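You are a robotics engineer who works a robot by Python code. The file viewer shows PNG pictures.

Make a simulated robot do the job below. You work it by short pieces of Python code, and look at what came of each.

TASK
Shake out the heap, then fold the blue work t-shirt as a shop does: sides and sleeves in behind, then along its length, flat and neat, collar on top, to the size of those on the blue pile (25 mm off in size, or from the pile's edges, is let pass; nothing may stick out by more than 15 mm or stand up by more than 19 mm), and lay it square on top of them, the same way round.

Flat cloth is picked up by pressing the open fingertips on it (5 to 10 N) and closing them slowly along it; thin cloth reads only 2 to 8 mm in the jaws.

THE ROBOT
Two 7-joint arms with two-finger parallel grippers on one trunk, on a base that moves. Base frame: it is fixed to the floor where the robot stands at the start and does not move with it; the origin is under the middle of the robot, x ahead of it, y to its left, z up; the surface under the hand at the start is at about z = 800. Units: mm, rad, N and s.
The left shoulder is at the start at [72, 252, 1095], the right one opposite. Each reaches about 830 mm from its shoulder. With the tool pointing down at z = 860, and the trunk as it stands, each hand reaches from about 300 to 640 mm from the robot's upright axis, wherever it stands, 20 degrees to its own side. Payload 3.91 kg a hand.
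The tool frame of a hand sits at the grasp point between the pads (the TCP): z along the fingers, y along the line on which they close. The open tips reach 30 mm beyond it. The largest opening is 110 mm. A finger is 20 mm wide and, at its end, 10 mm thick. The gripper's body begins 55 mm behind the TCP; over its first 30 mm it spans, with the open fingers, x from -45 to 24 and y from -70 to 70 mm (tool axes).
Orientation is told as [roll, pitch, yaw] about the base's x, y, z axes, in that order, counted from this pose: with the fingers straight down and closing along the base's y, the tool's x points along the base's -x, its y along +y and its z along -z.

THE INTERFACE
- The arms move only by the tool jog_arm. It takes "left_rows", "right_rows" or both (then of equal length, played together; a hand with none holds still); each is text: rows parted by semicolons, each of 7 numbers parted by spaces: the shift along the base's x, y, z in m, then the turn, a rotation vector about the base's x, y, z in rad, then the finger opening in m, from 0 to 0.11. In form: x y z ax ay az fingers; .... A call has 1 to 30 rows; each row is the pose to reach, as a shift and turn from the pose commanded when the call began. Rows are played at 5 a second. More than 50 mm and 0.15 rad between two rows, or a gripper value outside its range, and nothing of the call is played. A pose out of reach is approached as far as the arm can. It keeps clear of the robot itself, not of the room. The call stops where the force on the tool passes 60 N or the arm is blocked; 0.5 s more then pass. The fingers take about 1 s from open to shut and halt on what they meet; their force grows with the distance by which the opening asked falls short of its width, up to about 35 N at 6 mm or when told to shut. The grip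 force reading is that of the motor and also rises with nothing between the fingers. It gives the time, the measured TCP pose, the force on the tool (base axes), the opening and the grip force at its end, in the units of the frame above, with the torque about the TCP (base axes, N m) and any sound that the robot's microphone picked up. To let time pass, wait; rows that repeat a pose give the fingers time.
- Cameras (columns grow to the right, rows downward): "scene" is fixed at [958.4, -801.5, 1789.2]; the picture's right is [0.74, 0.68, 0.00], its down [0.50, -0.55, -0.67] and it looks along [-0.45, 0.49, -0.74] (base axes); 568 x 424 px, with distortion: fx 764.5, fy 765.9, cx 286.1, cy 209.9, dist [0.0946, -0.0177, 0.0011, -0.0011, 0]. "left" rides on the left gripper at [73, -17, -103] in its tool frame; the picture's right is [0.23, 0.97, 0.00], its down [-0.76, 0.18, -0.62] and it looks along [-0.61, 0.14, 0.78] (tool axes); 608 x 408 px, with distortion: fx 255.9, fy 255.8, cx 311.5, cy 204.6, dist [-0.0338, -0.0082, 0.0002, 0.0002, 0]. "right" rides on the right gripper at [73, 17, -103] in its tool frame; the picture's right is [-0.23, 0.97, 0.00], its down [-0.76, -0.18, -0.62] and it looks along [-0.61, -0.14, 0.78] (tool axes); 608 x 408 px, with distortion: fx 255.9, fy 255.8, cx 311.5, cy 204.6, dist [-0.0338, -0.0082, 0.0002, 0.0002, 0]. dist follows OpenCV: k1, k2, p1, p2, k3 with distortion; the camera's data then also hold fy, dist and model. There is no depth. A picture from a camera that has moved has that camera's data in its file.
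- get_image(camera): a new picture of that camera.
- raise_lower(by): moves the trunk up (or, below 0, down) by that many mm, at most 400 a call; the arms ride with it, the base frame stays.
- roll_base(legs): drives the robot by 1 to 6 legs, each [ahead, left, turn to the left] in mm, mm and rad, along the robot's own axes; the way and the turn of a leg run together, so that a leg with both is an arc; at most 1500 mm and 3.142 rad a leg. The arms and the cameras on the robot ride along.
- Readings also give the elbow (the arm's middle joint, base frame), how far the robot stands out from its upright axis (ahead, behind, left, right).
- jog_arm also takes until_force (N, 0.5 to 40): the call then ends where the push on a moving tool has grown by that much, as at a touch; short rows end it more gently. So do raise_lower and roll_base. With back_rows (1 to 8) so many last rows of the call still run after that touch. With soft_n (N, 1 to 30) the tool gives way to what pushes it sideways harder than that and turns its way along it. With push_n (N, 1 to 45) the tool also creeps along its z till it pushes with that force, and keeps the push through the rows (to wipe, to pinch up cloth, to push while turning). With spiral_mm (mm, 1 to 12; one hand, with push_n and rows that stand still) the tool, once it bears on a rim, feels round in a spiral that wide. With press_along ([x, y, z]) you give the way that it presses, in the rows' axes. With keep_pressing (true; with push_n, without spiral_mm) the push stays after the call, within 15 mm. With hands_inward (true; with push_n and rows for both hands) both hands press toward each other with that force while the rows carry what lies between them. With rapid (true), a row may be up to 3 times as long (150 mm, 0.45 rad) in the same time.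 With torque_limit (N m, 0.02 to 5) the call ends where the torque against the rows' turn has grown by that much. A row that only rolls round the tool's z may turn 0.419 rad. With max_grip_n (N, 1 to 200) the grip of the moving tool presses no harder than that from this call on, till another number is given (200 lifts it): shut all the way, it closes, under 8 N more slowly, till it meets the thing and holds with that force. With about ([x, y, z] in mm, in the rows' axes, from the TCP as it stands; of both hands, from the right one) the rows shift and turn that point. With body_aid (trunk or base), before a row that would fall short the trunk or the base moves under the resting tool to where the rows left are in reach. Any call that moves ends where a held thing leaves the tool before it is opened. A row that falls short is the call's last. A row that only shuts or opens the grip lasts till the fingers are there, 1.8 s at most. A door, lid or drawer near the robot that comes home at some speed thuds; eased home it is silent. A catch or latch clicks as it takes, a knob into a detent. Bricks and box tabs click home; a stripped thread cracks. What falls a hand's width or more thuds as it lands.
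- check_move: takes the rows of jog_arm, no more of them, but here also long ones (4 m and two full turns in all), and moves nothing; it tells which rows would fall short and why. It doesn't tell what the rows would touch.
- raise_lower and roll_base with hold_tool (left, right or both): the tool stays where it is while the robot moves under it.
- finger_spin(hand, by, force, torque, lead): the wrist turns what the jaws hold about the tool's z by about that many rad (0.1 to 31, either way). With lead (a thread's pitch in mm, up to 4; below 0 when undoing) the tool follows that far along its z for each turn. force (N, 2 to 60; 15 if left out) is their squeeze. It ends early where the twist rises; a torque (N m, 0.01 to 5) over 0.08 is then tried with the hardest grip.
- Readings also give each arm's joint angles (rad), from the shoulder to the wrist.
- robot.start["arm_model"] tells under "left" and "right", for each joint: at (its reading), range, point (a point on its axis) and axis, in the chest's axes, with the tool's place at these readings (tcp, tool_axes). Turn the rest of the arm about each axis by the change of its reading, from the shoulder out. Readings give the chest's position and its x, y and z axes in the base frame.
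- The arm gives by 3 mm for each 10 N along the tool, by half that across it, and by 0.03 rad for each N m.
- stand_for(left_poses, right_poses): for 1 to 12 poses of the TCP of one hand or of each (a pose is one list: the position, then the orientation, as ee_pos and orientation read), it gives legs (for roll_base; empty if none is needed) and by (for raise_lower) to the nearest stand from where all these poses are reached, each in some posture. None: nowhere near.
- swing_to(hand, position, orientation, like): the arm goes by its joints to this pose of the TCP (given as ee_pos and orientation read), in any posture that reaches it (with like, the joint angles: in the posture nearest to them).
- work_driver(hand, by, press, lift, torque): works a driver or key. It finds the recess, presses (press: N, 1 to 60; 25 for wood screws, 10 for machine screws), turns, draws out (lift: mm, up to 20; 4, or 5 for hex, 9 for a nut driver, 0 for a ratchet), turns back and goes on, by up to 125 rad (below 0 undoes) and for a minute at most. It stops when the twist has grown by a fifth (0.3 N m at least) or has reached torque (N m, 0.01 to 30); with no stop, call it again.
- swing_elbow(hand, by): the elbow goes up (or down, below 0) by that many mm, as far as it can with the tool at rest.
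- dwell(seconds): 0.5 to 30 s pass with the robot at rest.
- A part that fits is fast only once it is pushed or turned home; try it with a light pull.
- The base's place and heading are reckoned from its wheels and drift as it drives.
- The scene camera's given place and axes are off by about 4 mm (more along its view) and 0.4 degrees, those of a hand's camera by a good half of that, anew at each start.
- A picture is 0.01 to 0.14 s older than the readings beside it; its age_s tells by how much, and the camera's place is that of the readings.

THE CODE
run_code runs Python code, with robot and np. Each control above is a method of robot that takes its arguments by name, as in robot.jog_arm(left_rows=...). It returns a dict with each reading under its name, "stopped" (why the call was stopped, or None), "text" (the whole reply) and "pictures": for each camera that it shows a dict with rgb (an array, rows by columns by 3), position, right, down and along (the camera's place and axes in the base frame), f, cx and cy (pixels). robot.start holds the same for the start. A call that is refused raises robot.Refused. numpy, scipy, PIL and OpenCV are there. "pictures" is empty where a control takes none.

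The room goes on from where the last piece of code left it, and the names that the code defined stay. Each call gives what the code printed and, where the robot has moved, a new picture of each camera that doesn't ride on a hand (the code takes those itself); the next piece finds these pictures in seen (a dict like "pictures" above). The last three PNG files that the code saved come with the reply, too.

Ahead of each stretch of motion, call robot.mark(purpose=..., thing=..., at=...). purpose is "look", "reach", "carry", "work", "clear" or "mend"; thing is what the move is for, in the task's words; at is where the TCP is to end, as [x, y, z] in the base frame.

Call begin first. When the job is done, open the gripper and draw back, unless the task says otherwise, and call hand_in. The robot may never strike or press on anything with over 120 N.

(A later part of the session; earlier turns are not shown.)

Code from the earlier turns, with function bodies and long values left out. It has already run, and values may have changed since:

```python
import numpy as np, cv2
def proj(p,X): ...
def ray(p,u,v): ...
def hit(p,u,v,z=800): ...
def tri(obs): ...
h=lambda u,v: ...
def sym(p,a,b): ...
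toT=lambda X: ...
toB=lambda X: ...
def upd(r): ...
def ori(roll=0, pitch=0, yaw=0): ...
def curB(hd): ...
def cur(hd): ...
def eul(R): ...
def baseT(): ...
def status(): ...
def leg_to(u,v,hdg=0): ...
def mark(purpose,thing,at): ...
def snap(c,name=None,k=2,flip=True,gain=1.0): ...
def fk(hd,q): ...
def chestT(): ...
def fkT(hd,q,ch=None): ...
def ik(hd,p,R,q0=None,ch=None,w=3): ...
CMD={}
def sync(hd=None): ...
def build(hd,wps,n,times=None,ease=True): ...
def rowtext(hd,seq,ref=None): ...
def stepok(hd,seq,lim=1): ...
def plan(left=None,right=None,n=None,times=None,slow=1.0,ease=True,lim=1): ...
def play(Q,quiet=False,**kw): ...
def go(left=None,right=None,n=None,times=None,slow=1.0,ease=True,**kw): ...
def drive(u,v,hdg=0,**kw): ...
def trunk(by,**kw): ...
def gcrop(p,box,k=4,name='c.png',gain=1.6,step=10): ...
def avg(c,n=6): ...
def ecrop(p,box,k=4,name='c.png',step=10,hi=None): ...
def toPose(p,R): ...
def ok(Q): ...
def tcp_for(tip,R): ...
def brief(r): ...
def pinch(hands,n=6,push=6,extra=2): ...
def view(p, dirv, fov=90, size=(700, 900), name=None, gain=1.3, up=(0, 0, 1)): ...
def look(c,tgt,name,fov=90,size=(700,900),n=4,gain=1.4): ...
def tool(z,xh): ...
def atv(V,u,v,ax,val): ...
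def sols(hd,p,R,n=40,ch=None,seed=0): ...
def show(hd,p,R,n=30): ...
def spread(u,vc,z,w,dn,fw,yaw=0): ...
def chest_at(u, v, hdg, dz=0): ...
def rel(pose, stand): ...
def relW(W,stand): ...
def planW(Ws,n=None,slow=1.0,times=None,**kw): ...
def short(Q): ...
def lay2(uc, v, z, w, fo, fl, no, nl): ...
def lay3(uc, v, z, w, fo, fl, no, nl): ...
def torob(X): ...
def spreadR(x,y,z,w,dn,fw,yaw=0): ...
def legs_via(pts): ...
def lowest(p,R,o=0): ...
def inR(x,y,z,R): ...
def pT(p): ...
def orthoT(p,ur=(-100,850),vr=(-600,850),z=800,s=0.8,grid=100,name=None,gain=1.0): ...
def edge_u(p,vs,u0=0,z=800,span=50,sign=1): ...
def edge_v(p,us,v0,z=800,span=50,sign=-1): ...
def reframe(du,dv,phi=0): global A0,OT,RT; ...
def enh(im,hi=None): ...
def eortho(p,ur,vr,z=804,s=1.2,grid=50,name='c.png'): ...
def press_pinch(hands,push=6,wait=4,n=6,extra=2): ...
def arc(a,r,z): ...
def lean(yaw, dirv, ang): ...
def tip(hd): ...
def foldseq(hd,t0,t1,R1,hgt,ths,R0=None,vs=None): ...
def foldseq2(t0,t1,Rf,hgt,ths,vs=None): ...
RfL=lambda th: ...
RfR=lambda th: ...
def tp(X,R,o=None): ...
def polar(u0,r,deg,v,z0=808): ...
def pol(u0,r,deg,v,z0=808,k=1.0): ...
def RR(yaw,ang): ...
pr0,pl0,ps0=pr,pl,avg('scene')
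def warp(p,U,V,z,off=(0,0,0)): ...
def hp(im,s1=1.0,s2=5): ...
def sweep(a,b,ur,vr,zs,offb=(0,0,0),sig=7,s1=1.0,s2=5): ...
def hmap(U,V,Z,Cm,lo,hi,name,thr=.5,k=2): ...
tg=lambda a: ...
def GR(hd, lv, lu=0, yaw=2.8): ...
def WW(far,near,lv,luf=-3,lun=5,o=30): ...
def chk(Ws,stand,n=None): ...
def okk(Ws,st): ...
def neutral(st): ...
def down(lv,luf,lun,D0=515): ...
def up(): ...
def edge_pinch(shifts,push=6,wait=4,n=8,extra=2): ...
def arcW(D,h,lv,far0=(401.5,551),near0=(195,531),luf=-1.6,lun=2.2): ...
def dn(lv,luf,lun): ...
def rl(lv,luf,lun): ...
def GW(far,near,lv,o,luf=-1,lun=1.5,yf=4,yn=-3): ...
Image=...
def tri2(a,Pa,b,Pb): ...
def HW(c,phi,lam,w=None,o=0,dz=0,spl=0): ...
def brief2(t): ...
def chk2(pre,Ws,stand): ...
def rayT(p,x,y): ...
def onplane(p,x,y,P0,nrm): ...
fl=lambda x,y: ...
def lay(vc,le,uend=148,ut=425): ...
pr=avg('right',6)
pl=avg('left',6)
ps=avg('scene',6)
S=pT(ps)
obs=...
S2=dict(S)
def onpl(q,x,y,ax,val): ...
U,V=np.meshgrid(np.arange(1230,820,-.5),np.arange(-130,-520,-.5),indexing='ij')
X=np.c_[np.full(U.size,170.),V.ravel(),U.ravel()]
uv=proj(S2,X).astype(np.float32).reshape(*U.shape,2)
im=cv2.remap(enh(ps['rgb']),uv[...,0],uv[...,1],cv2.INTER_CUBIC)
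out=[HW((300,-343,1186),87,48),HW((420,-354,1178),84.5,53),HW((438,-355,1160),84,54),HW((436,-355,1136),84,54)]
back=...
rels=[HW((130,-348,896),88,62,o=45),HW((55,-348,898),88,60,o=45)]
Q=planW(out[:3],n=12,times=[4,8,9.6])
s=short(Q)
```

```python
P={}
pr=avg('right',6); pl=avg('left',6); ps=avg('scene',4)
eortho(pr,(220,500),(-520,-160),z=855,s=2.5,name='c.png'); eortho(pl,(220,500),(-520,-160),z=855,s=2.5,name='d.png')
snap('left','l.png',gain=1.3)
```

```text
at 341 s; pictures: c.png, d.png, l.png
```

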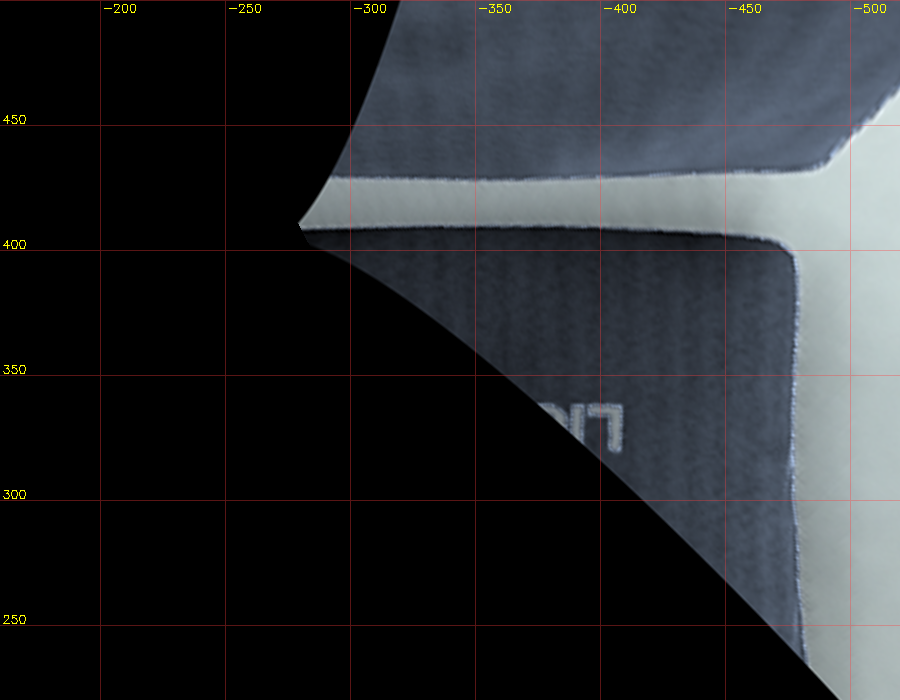

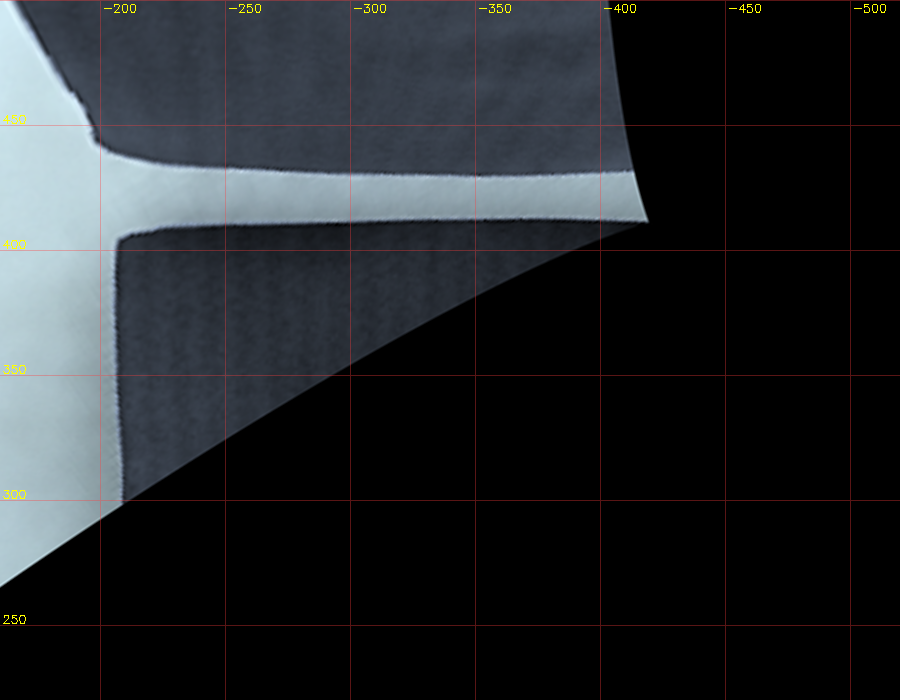

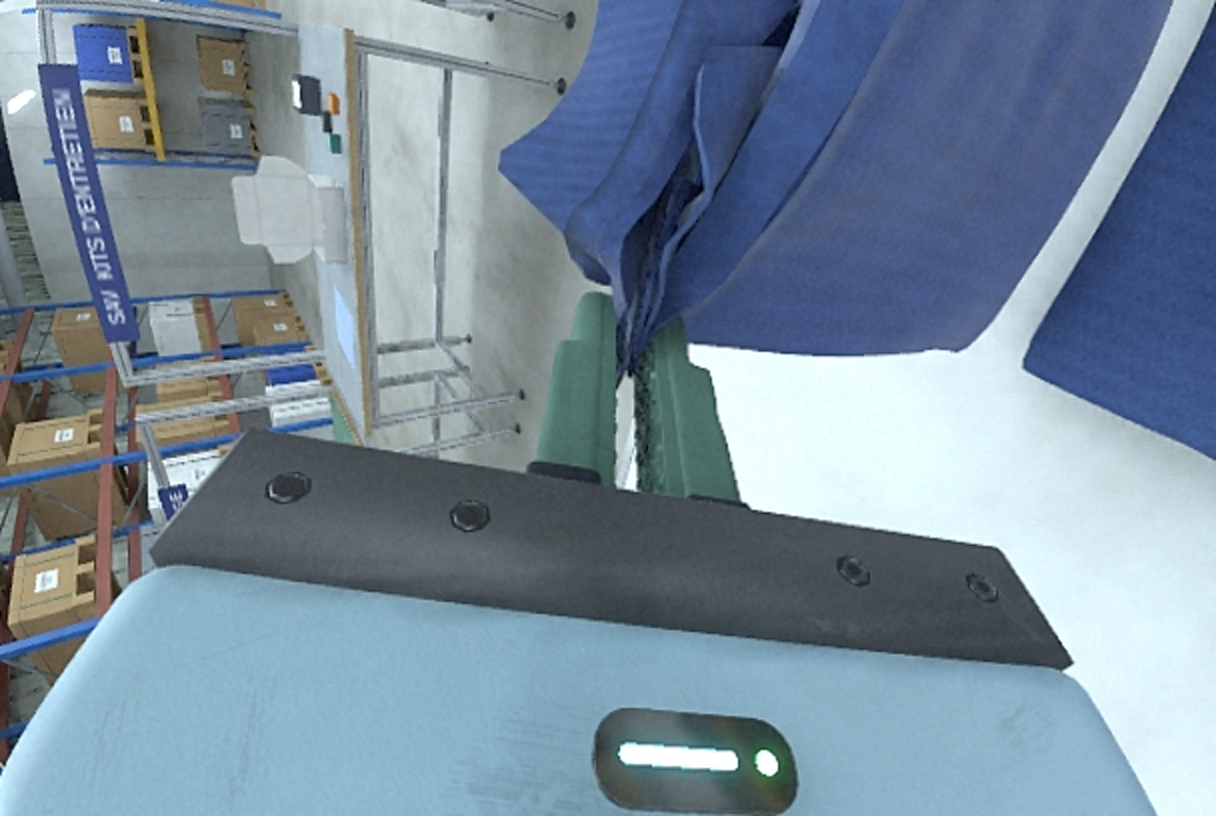

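```python
back=[HW((433,-355,1126),84.3,54),HW((378,-354,1106),85,54),HW((302,-353,1060),86,55),HW((242,-351,1010),87,57),HW((192,-349,960),87.5,59),HW((151,-348,910),88,61),HW((131,-347,882),88,62)]
Q=planW(back,n=20,times=[2,4.2,7,9.6,12.2,15,17.5]); s=short(Q); print(s,len(Q['left']))
if 'every row' in s:
    mark('carry','folded blue work t-shirt: onto the blue pile',back[-1]['left'][0]); play(Q)
    pr=avg('right',6); pl=avg('left',6); ps=avg('scene',8)
    snap('right','r.png',gain=1.3); snap('left','l.png',gain=1.3)
    eortho(ps,(0,400),(-520,-140),z=872,s=2.4,name='e.png')
```

```text
every row is in reach 20
stops so far: 1
left [ 108.7 -229.9  896. ] [-62.1   3.5  87.6] open 7.8 grip 14.9 F [ 0.3 -1.   2.1] q [ 2.34  0.47 -2.24  2.36 -2.86  1.51  0.65] elb [  -7.   39. 1149.]
right [ 100.9 -462.4  895.4] [ 61.8   2.9 -92. ] open 7.1 grip 12.0 F [ 0.8 -0.4 -0.7] q [ 2.19  0.52 -2.09  2.38 -2.85  1.67  0.55] elb [  -3. -737. 1107.]
base [-380.7 -346.6] 0.5 chest [-325. -345. 1104.] tilt 30.2 trunk [-358.0, 156.0] t 345.0 stopped None
at 345 s; pictures: scene, r.png, l.png, e.png
```

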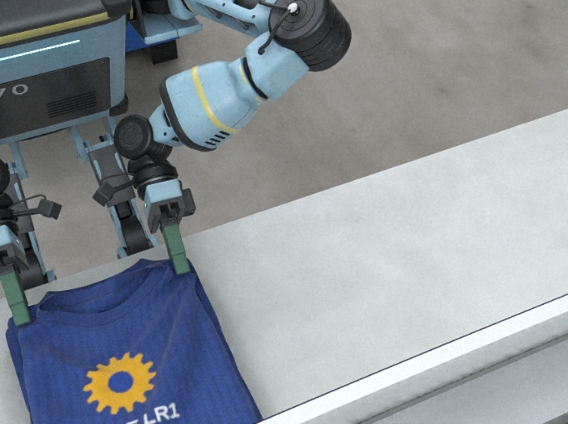

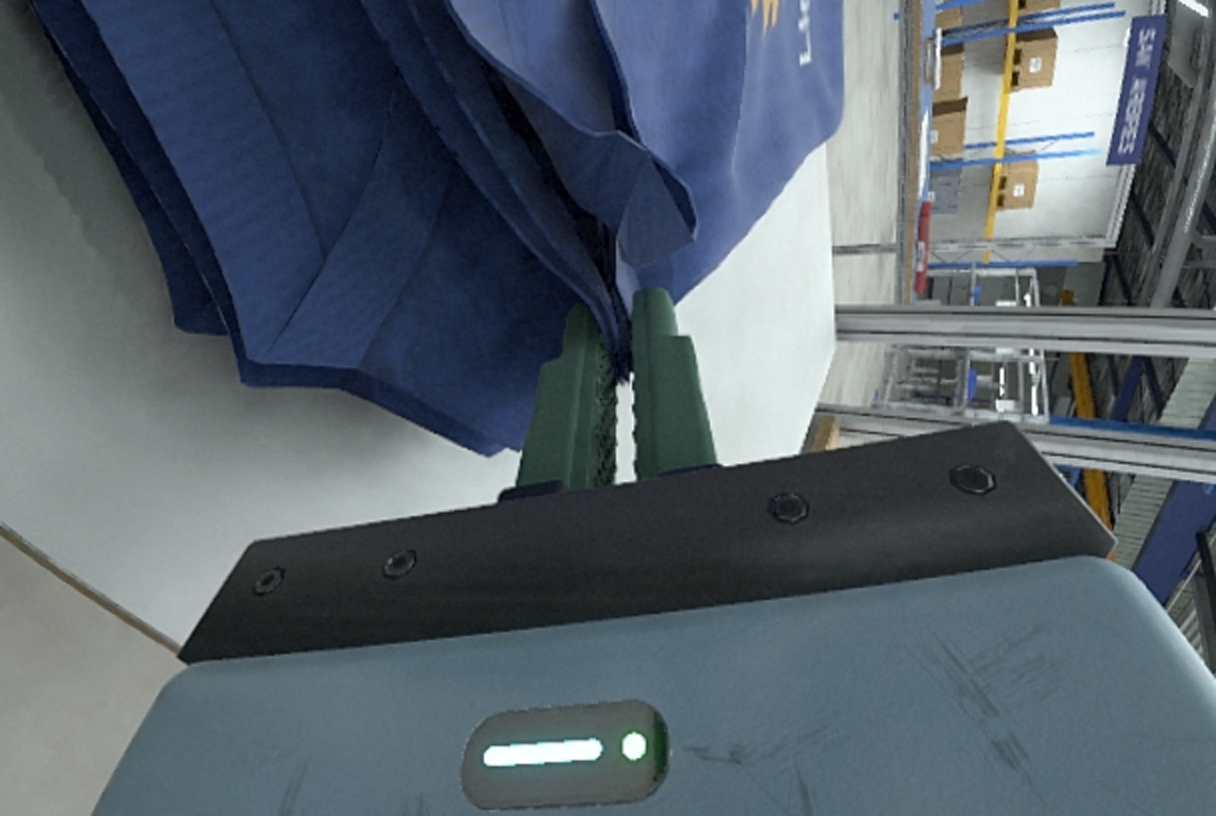

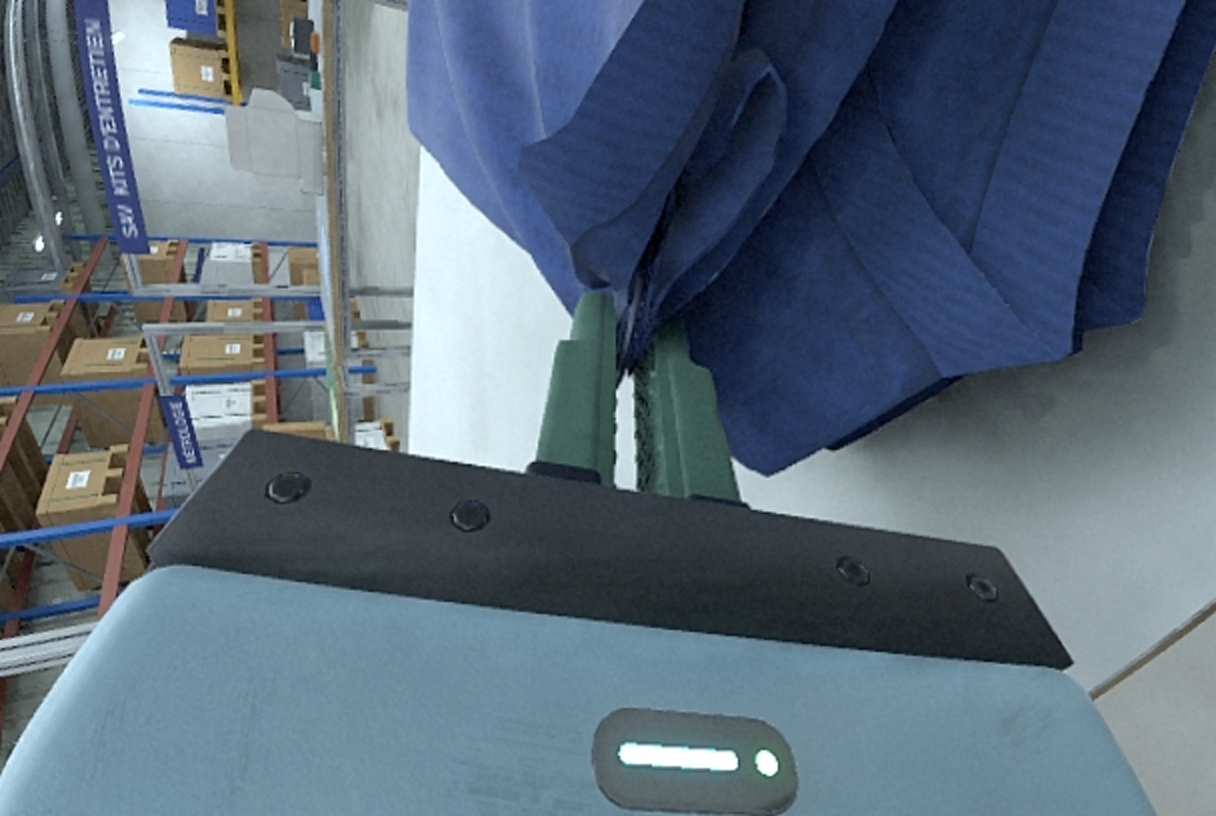

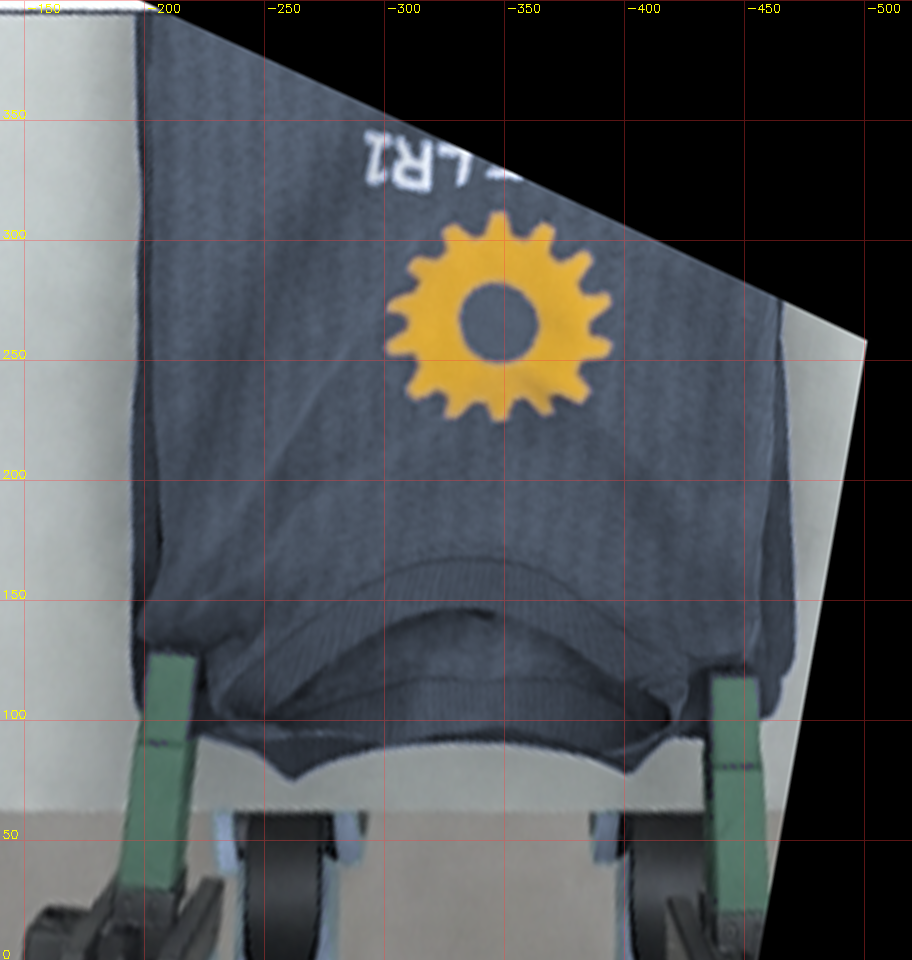

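```python
ecrop(pr,(330,0,450,160),k=6,name='c.png',step=10); ecrop(pl,(180,0,310,170),k=6,name='d.png',step=10)
for name,p,px,vs in(('right',pr,(838,132),(-470,-475,-480,-485)),('left',pl,(413,137),(-215,-210,-205,-200))):
    q=pT(p); print(name,np.round(q['position']),[onpl(q,*fl(*px),1,v).tolist() for v in vs])
```

```text
right [  20. -390.  963.] [[318.8, -470.0, 906.2], [337.4, -475.0, 902.7], [355.9, -480.0, 899.2], [374.5, -485.0, 895.7]]
left [  24. -294.  964.] [[431.1, -215.0, 886.2], [456.9, -210.0, 881.3], [482.6, -205.0, 876.4], [508.3, -200.0, 871.5]]
at 345 s; pictures: c.png, d.png
```

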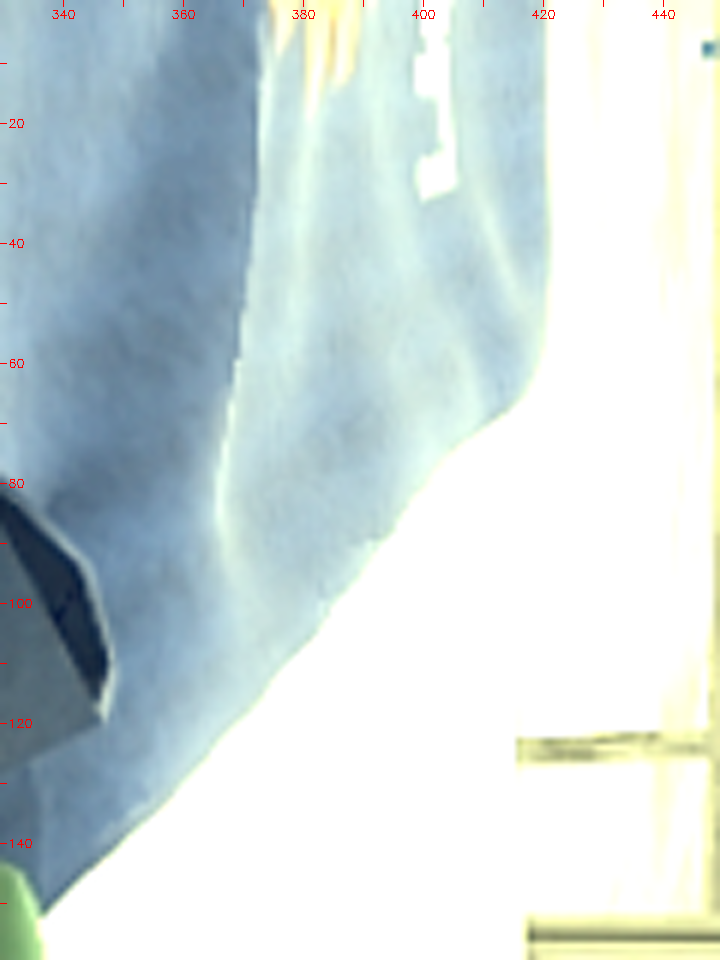

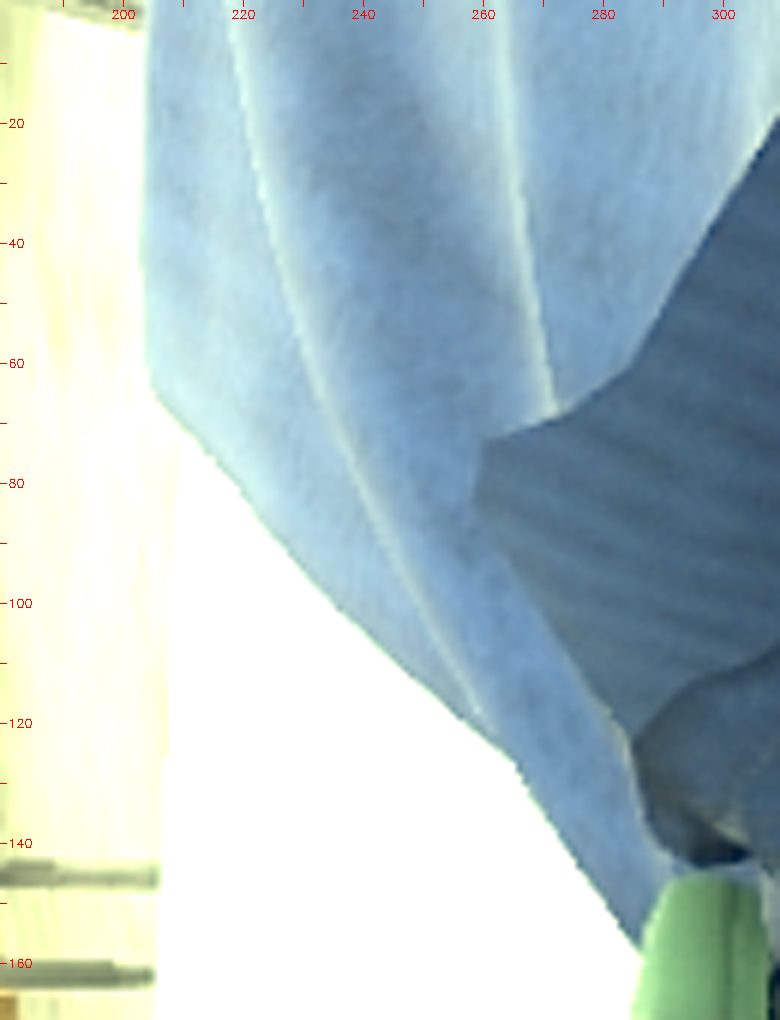

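```python
sync()
c=np.array([131,-344,877.]); upv=np.array([np.cos(np.radians(62)),0,np.sin(np.radians(62))])
W=[HW(c,88.3,62,o=0),HW(c+upv*8,88.3,62,o=24),HW(c+upv*20,88.3,62,o=48),HW(c+upv*20,88.3,62,o=48)]
for hd in('left','right'): CMD[hd]=(CMD[hd][0],CMD[hd][1],0)
Q={hd:[W[0][hd],W[0][hd],HW(c+upv*4,88.3,62,o=16)[hd],HW(c+upv*12,88.3,62,o=32)[hd],W[2][hd],W[3][hd]] for hd in('left','right')}
c2=c+upv*20
for lam,bk,w in[(62,62,260),(56,62,260),(52,62,262),(50,66,266)]:
    wd=[HW(c2+[-30,0,0],88.3,(62+lam)/2,w=(232+w)/2-4,o=48),HW(c2+[-bk,0,-2],88.3,lam,w=w,o=48),HW(c2+[-bk-8,0,35],88.3,lam-8,w=w+30,o=48)]
    Q2={hd:Q[hd]+[x[hd] for x in wd] for hd in Q}; print(lam,bk,w,brief2(short(Q2)),lowest(*wd[1]['left'][:2],48))
s=short(Q); print(s)
if 'every row' in s:
    mark('clear','folded blue work t-shirt',W[2]['left'][0]); play(Q)
    pr=avg('right',6); pl=avg('left',6); ps=avg('scene',8)
    snap('right','r.png',gain=1.3); snap('left','l.png',gain=1.3)
    eortho(ps,(0,400),(-520,-140),z=880,s=2.4,name='e.png')
```

```text
62 62 260 L8-9j R8-9j (np.float64(862.1), np.float64(868.1))
56 62 260 L8-9j R8-9j (np.float64(863.9), np.float64(879.6))
52 62 262 L8-9j R8-9j (np.float64(865.3), np.float64(887.3))
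50 66 266 L8-9j R8-9j (np.float64(866.1), np.float64(891.2))
every row is in reach
stops so far: 1
left [ 117.3 -225.5  908.8] [-61.8   2.7  88. ] open 47.8 grip 0.1 F [-0.5 -0.6  1.9] q [ 2.41  0.47 -2.25  2.35 -2.81  1.47  0.65] elb [ -11.   39. 1169.]
right [ 109.5 -460.   909.6] [ 62.3   2.7 -91.5] open 48.3 grip 0.1 F [ 0.1 -0.3 -0.8] q [ 2.25  0.51 -2.1   2.37 -2.81  1.63  0.56] elb [  -3. -735. 1126.]
base [-380.7 -346.6] 0.5 chest [-325. -345. 1104.] tilt 30.2 trunk [-358.0, 156.0] t 346.7 stopped None
at 347 s; pictures: scene, r.png, l.png, e.png
```

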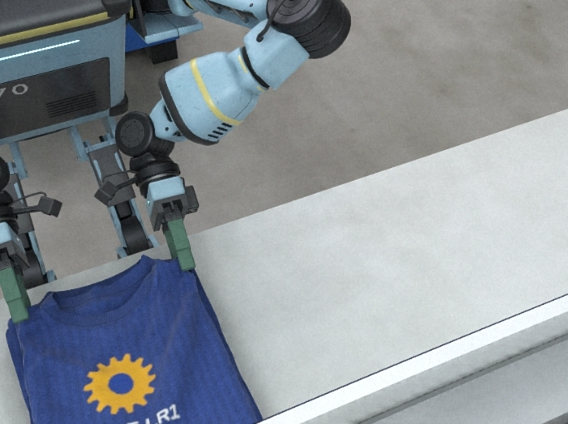

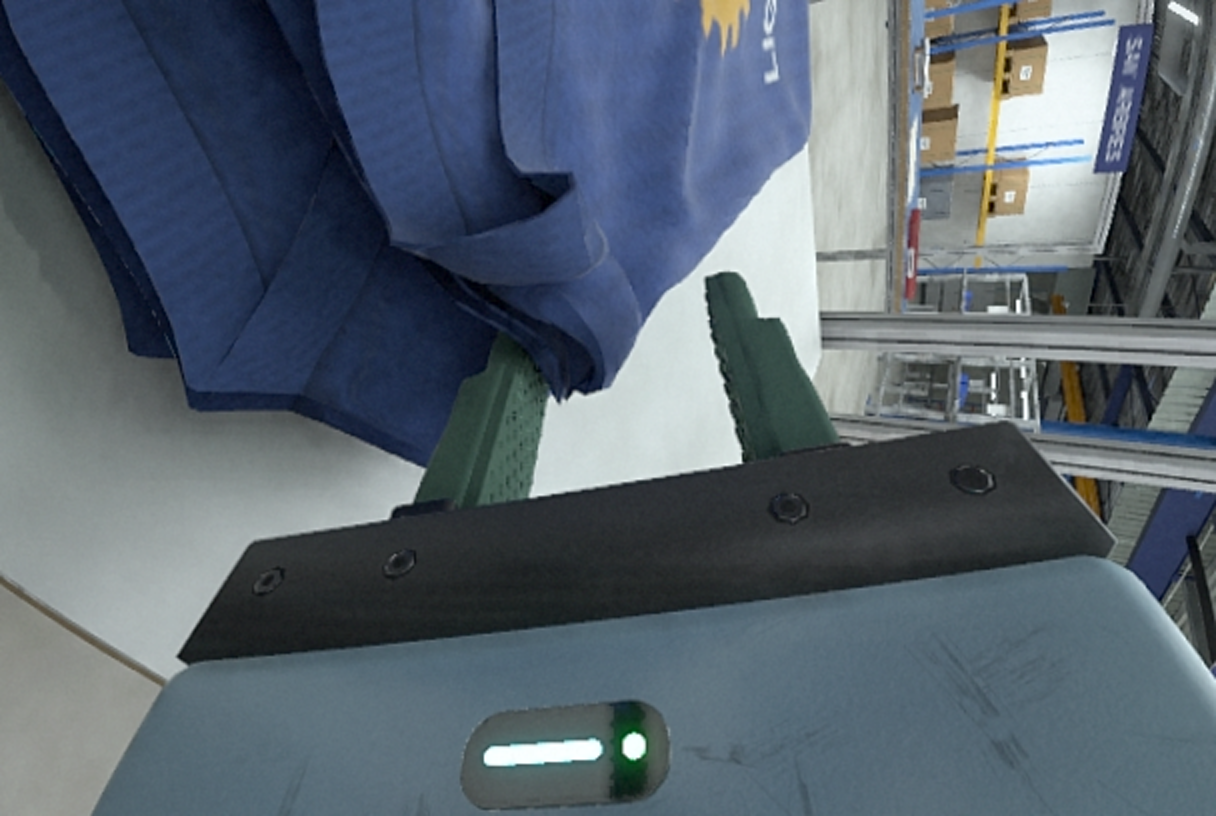

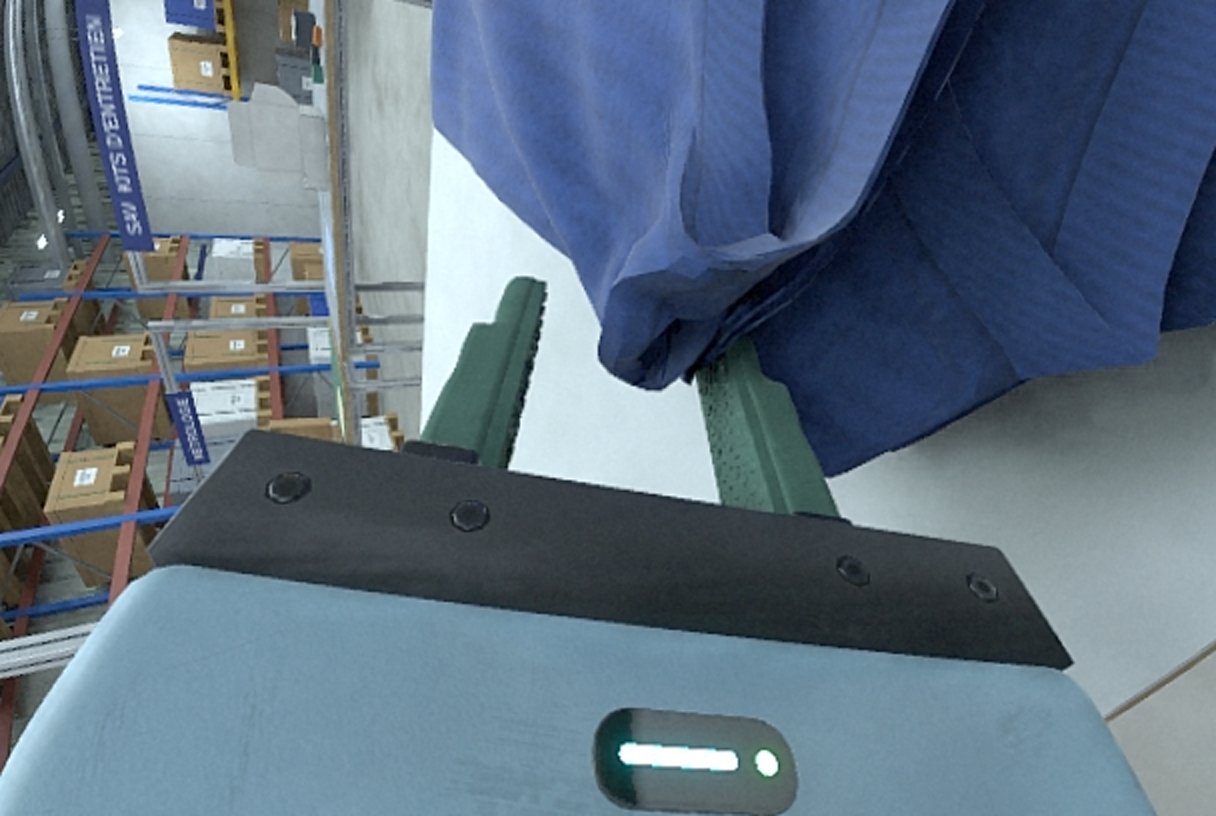

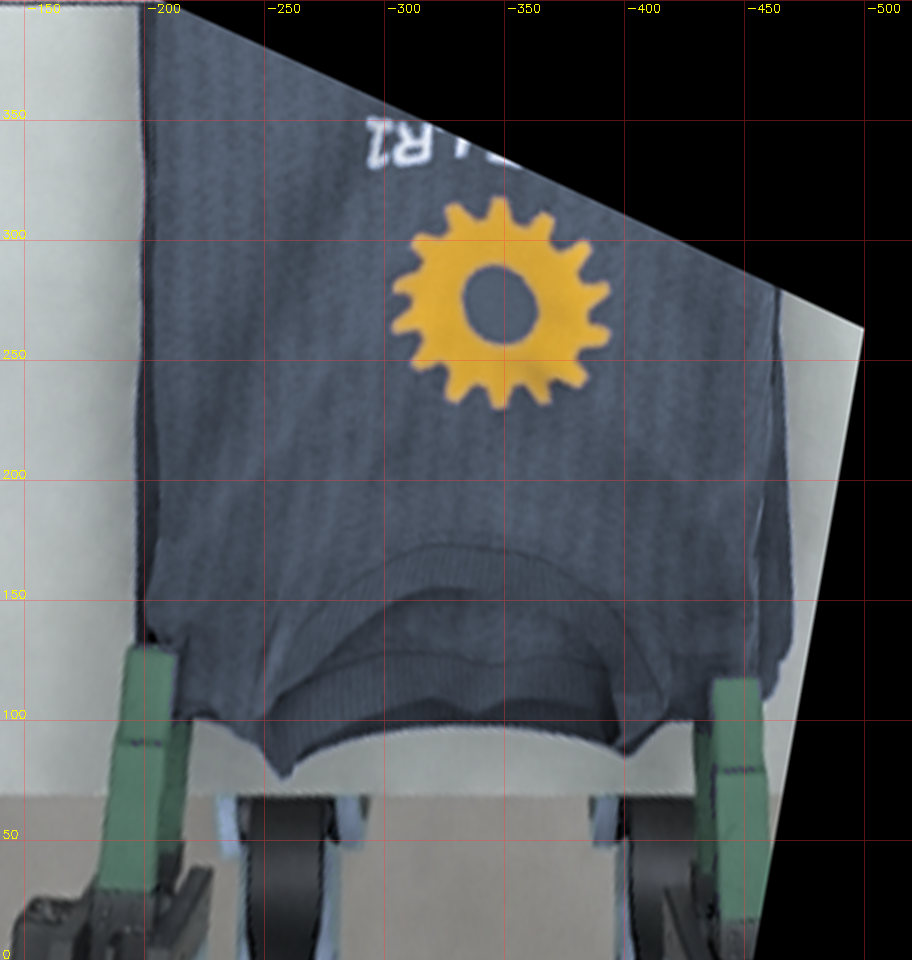

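```python
mark('clear','folded blue work t-shirt',[52,-226,909])
r=upd(robot.roll_base(legs=[[-65,0,0]])); print(brief(r)); sync(); status()
pr=avg('right',6); pl=avg('left',6); ps=avg('scene',8)
snap('right','r.png',gain=1.3); snap('left','l.png',gain=1.3)
eortho(ps,(0,400),(-520,-140),z=880,s=2.4,name='e.png')
```

```text
stops so far: 1
left [  52.3 -226.1  908.7] [-61.8   2.7  88. ] open 47.8 grip 0.0 F [-0.3 -0.7  1.9] q [ 2.41  0.47 -2.25  2.35 -2.81  1.47  0.65] elb [ -76.   38. 1169.]
right [  45.4 -461.2  909.3] [ 62.3   2.7 -91.5] open 48.3 grip 0.1 F [ 0.1 -0.3 -0.8] q [ 2.25  0.51 -2.1   2.37 -2.82  1.63  0.56] elb [ -68. -736. 1126.]
base [-443.8 -343.4] 0.5 chest [-389. -346. 1104.] tilt 30.2 trunk [-358.0, 156.0] t 348.2 stopped None
at 348 s; pictures: scene, r.png, l.png, e.png
```

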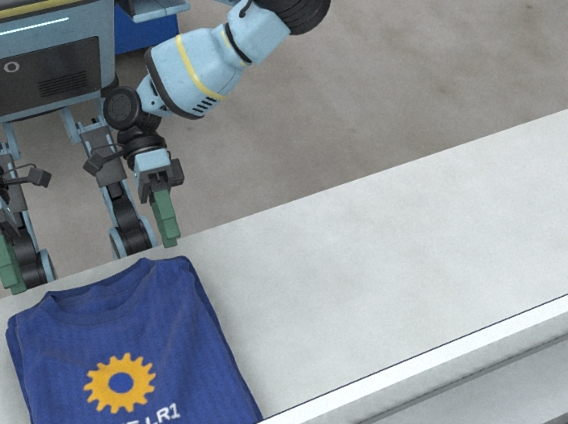

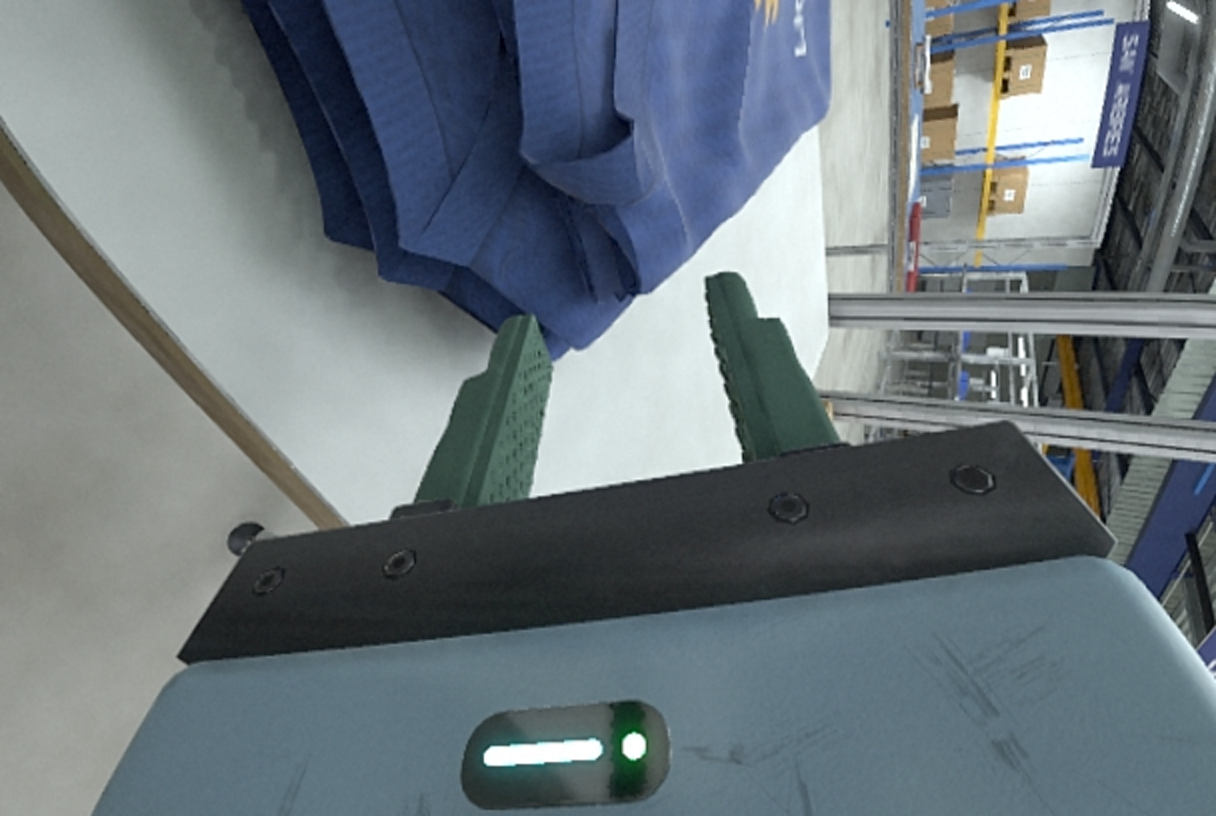

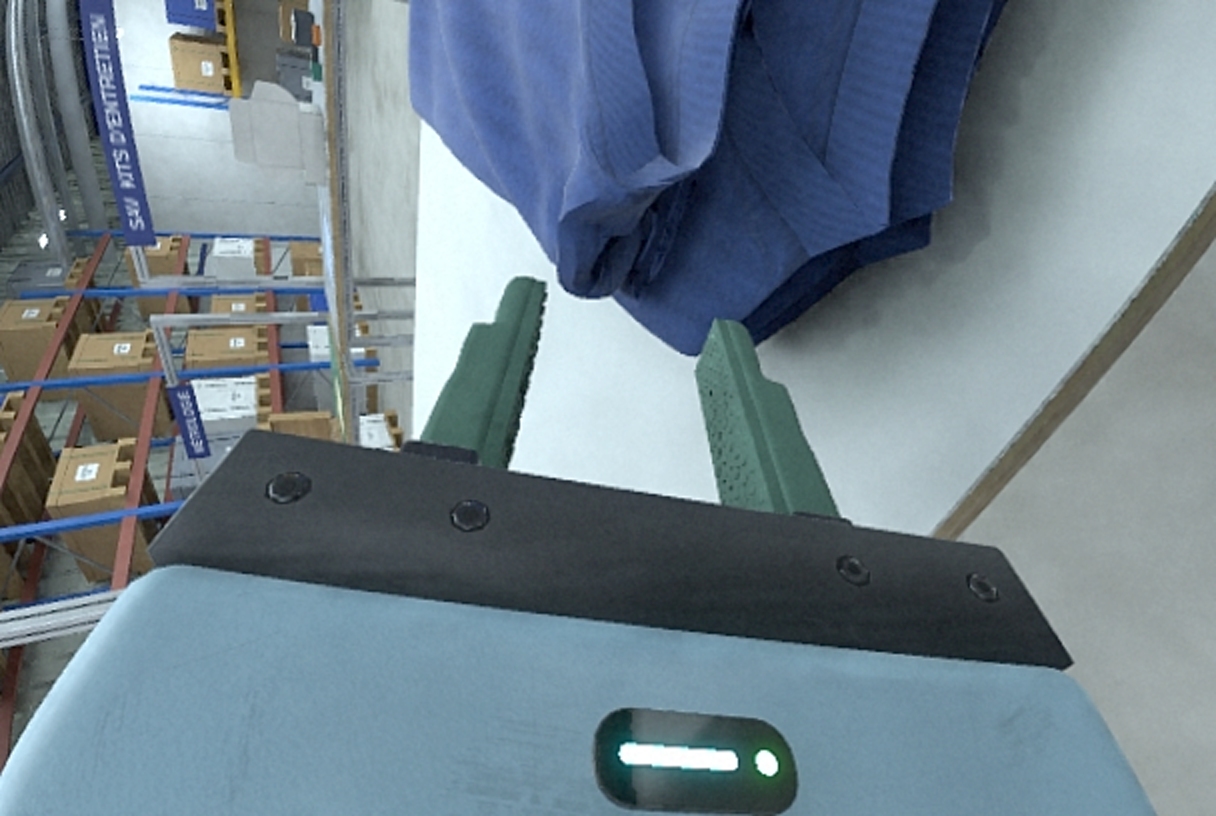

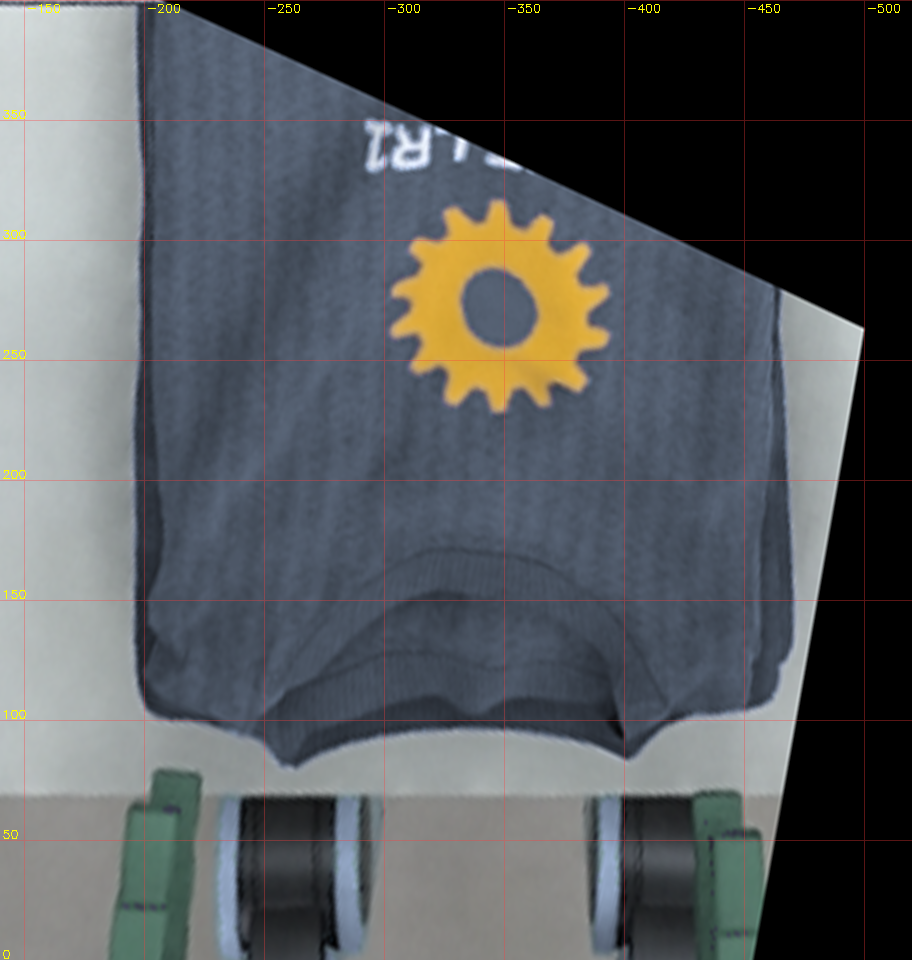

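```python
pr=avg('right',16); pl=avg('left',16); ps=avg('scene',16)
prA,plA=pr,pl
def vw(p,tgt,fov,size,name,gain=1.8):
    q=pT(p); o=np.array(q['position']); f=np.array(tgt,float)-o; f/=np.linalg.norm(f); r=np.cross(f,[0,0,1.]); r/=np.linalg.norm(r); dn_=np.cross(f,r)
    Wd_,H=size; fx=Wd_/2/np.tan(np.radians(fov/2)); x,y=np.meshgrid(np.arange(Wd_)-Wd_/2,np.arange(H)-H/2)
    X=o+300*(f+x[...,None]/fx*r+y[...,None]/fx*dn_); uv=proj(q,X.reshape(-1,3)).astype(np.float32).reshape(H,Wd_,2)
    im=cv2.remap(p['rgb'],uv[...,0],uv[...,1],cv2.INTER_CUBIC).astype(float); im=255*np.clip(im*gain/255,0,1)**.8
    Image.fromarray(im.astype(np.uint8)).save(name)
    return lambda px,py:(o,(f+(px-Wd_/2)/fx*r+(py-H/2)/fx*dn_)/np.linalg.norm(f+(px-Wd_/2)/fx*r+(py-H/2)/fx*dn_))
vl=vw(pl,(115,-262,875),52,(1100,800),'c.png'); vr_=vw(pr,(115,-428,875),52,(1100,800),'d.png')
ecrop(ps,(0,240,240,360),k=5,name='e.png',step=1000)
```

```text
at 348 s; pictures: c.png, d.png, e.png
```

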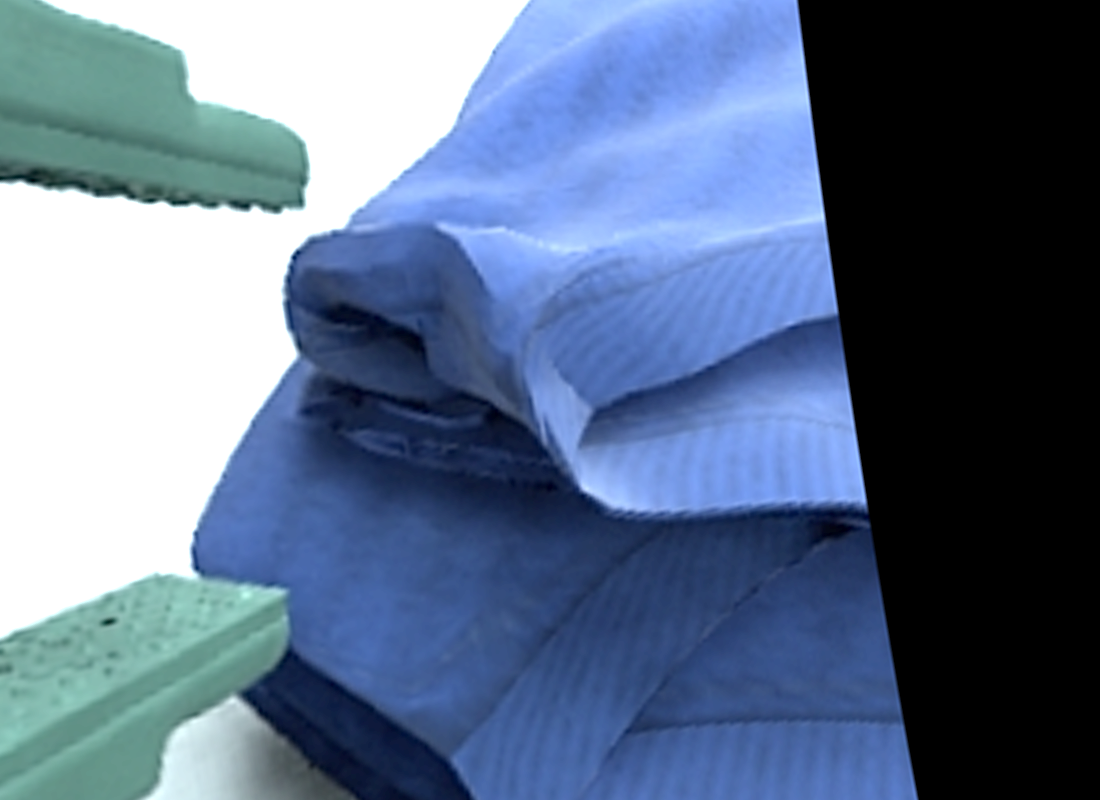

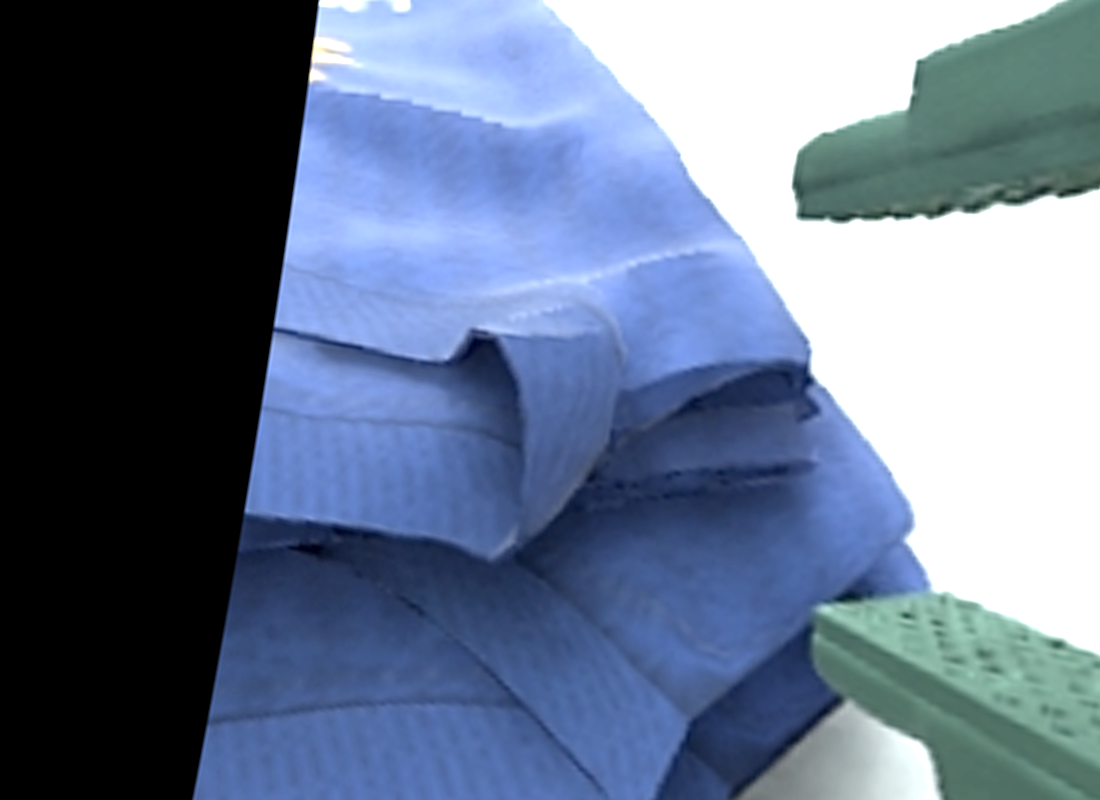

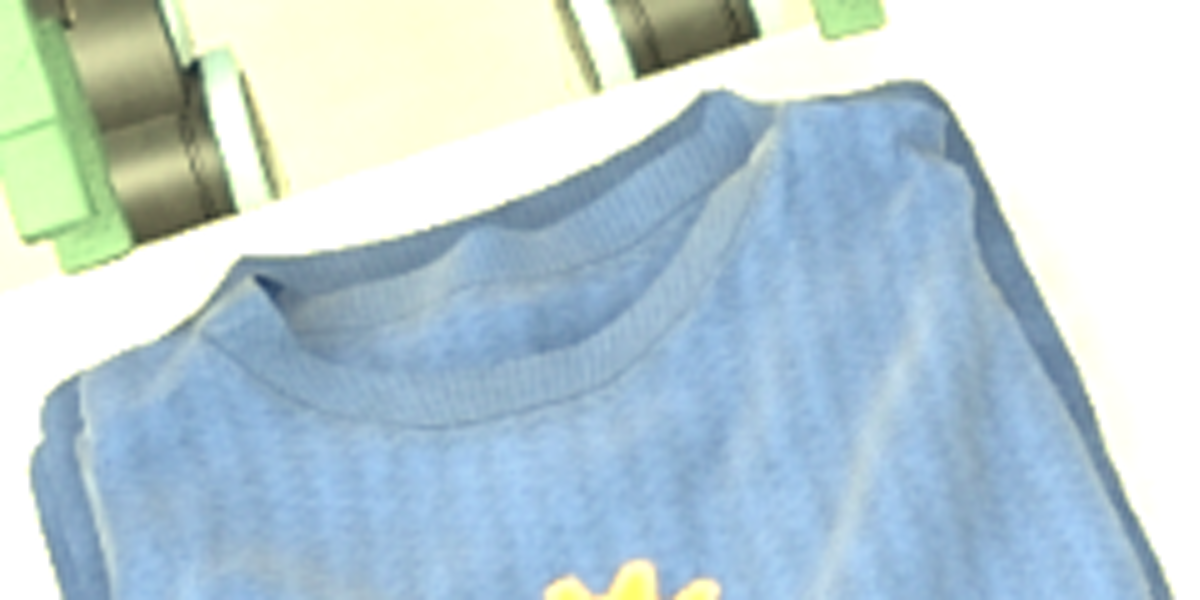

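```python
sync()
Lw=[(CMD['left'][0]+[12,5,70],lean(80,(1,0),42),60),([110,-230,1100],lean(42,(1,0),15),85),([135,-240,1195],ori(0,2,6),100)]
Rw=[(CMD['right'][0]+[12,-5,70],lean(-82,(1,0),42),60),([110,-462,1100],lean(-42,(1,0),15),85),([135,-454,1195],ori(0,2,-6),100)]
Q=plan(left=Lw,right=Rw); s=short(Q); print(s,len(Q['left']))
if 'every row' in s:
    mark('look','folded blue work t-shirt on the blue pile',[135,-240,1195]); play(Q)
    pr=avg('right',16); pl=avg('left',16); ps=avg('scene',8)
    eortho(pr,(20,460),(-540,-150),z=880,s=2.2,name='c.png'); eortho(pl,(20,460),(-540,-150),z=880,s=2.2,name='d.png')
    snap('left','l.png',gain=1.3)
```

```text
every row is in reach 16
stops so far: 1
left [ 134.1 -239.9 1195.3] [-0.3  2.2  5.9] open 101.0 grip 0.1 F [ 0.3  0.3 -0.1] q [ 2.65  0.15 -1.67  0.83 -1.11  1.95 -2.3 ] elb [ -90.  -70. 1267.]
right [ 133.6 -454.  1194.8] [ 0.   2.2 -6. ] open 100.5 grip 0.1 F [ 0.1 -0.3  0.1] q [ 2.63  0.19 -1.62  0.87 -1.15  1.97 -2.27] elb [ -84. -628. 1263.]
base [-444.1 -343.5] 0.5 chest [-390. -346. 1104.] tilt 30.2 trunk [-358.0, 156.0] t 352.0 stopped None
at 352 s; pictures: scene, c.png, d.png, l.png
```

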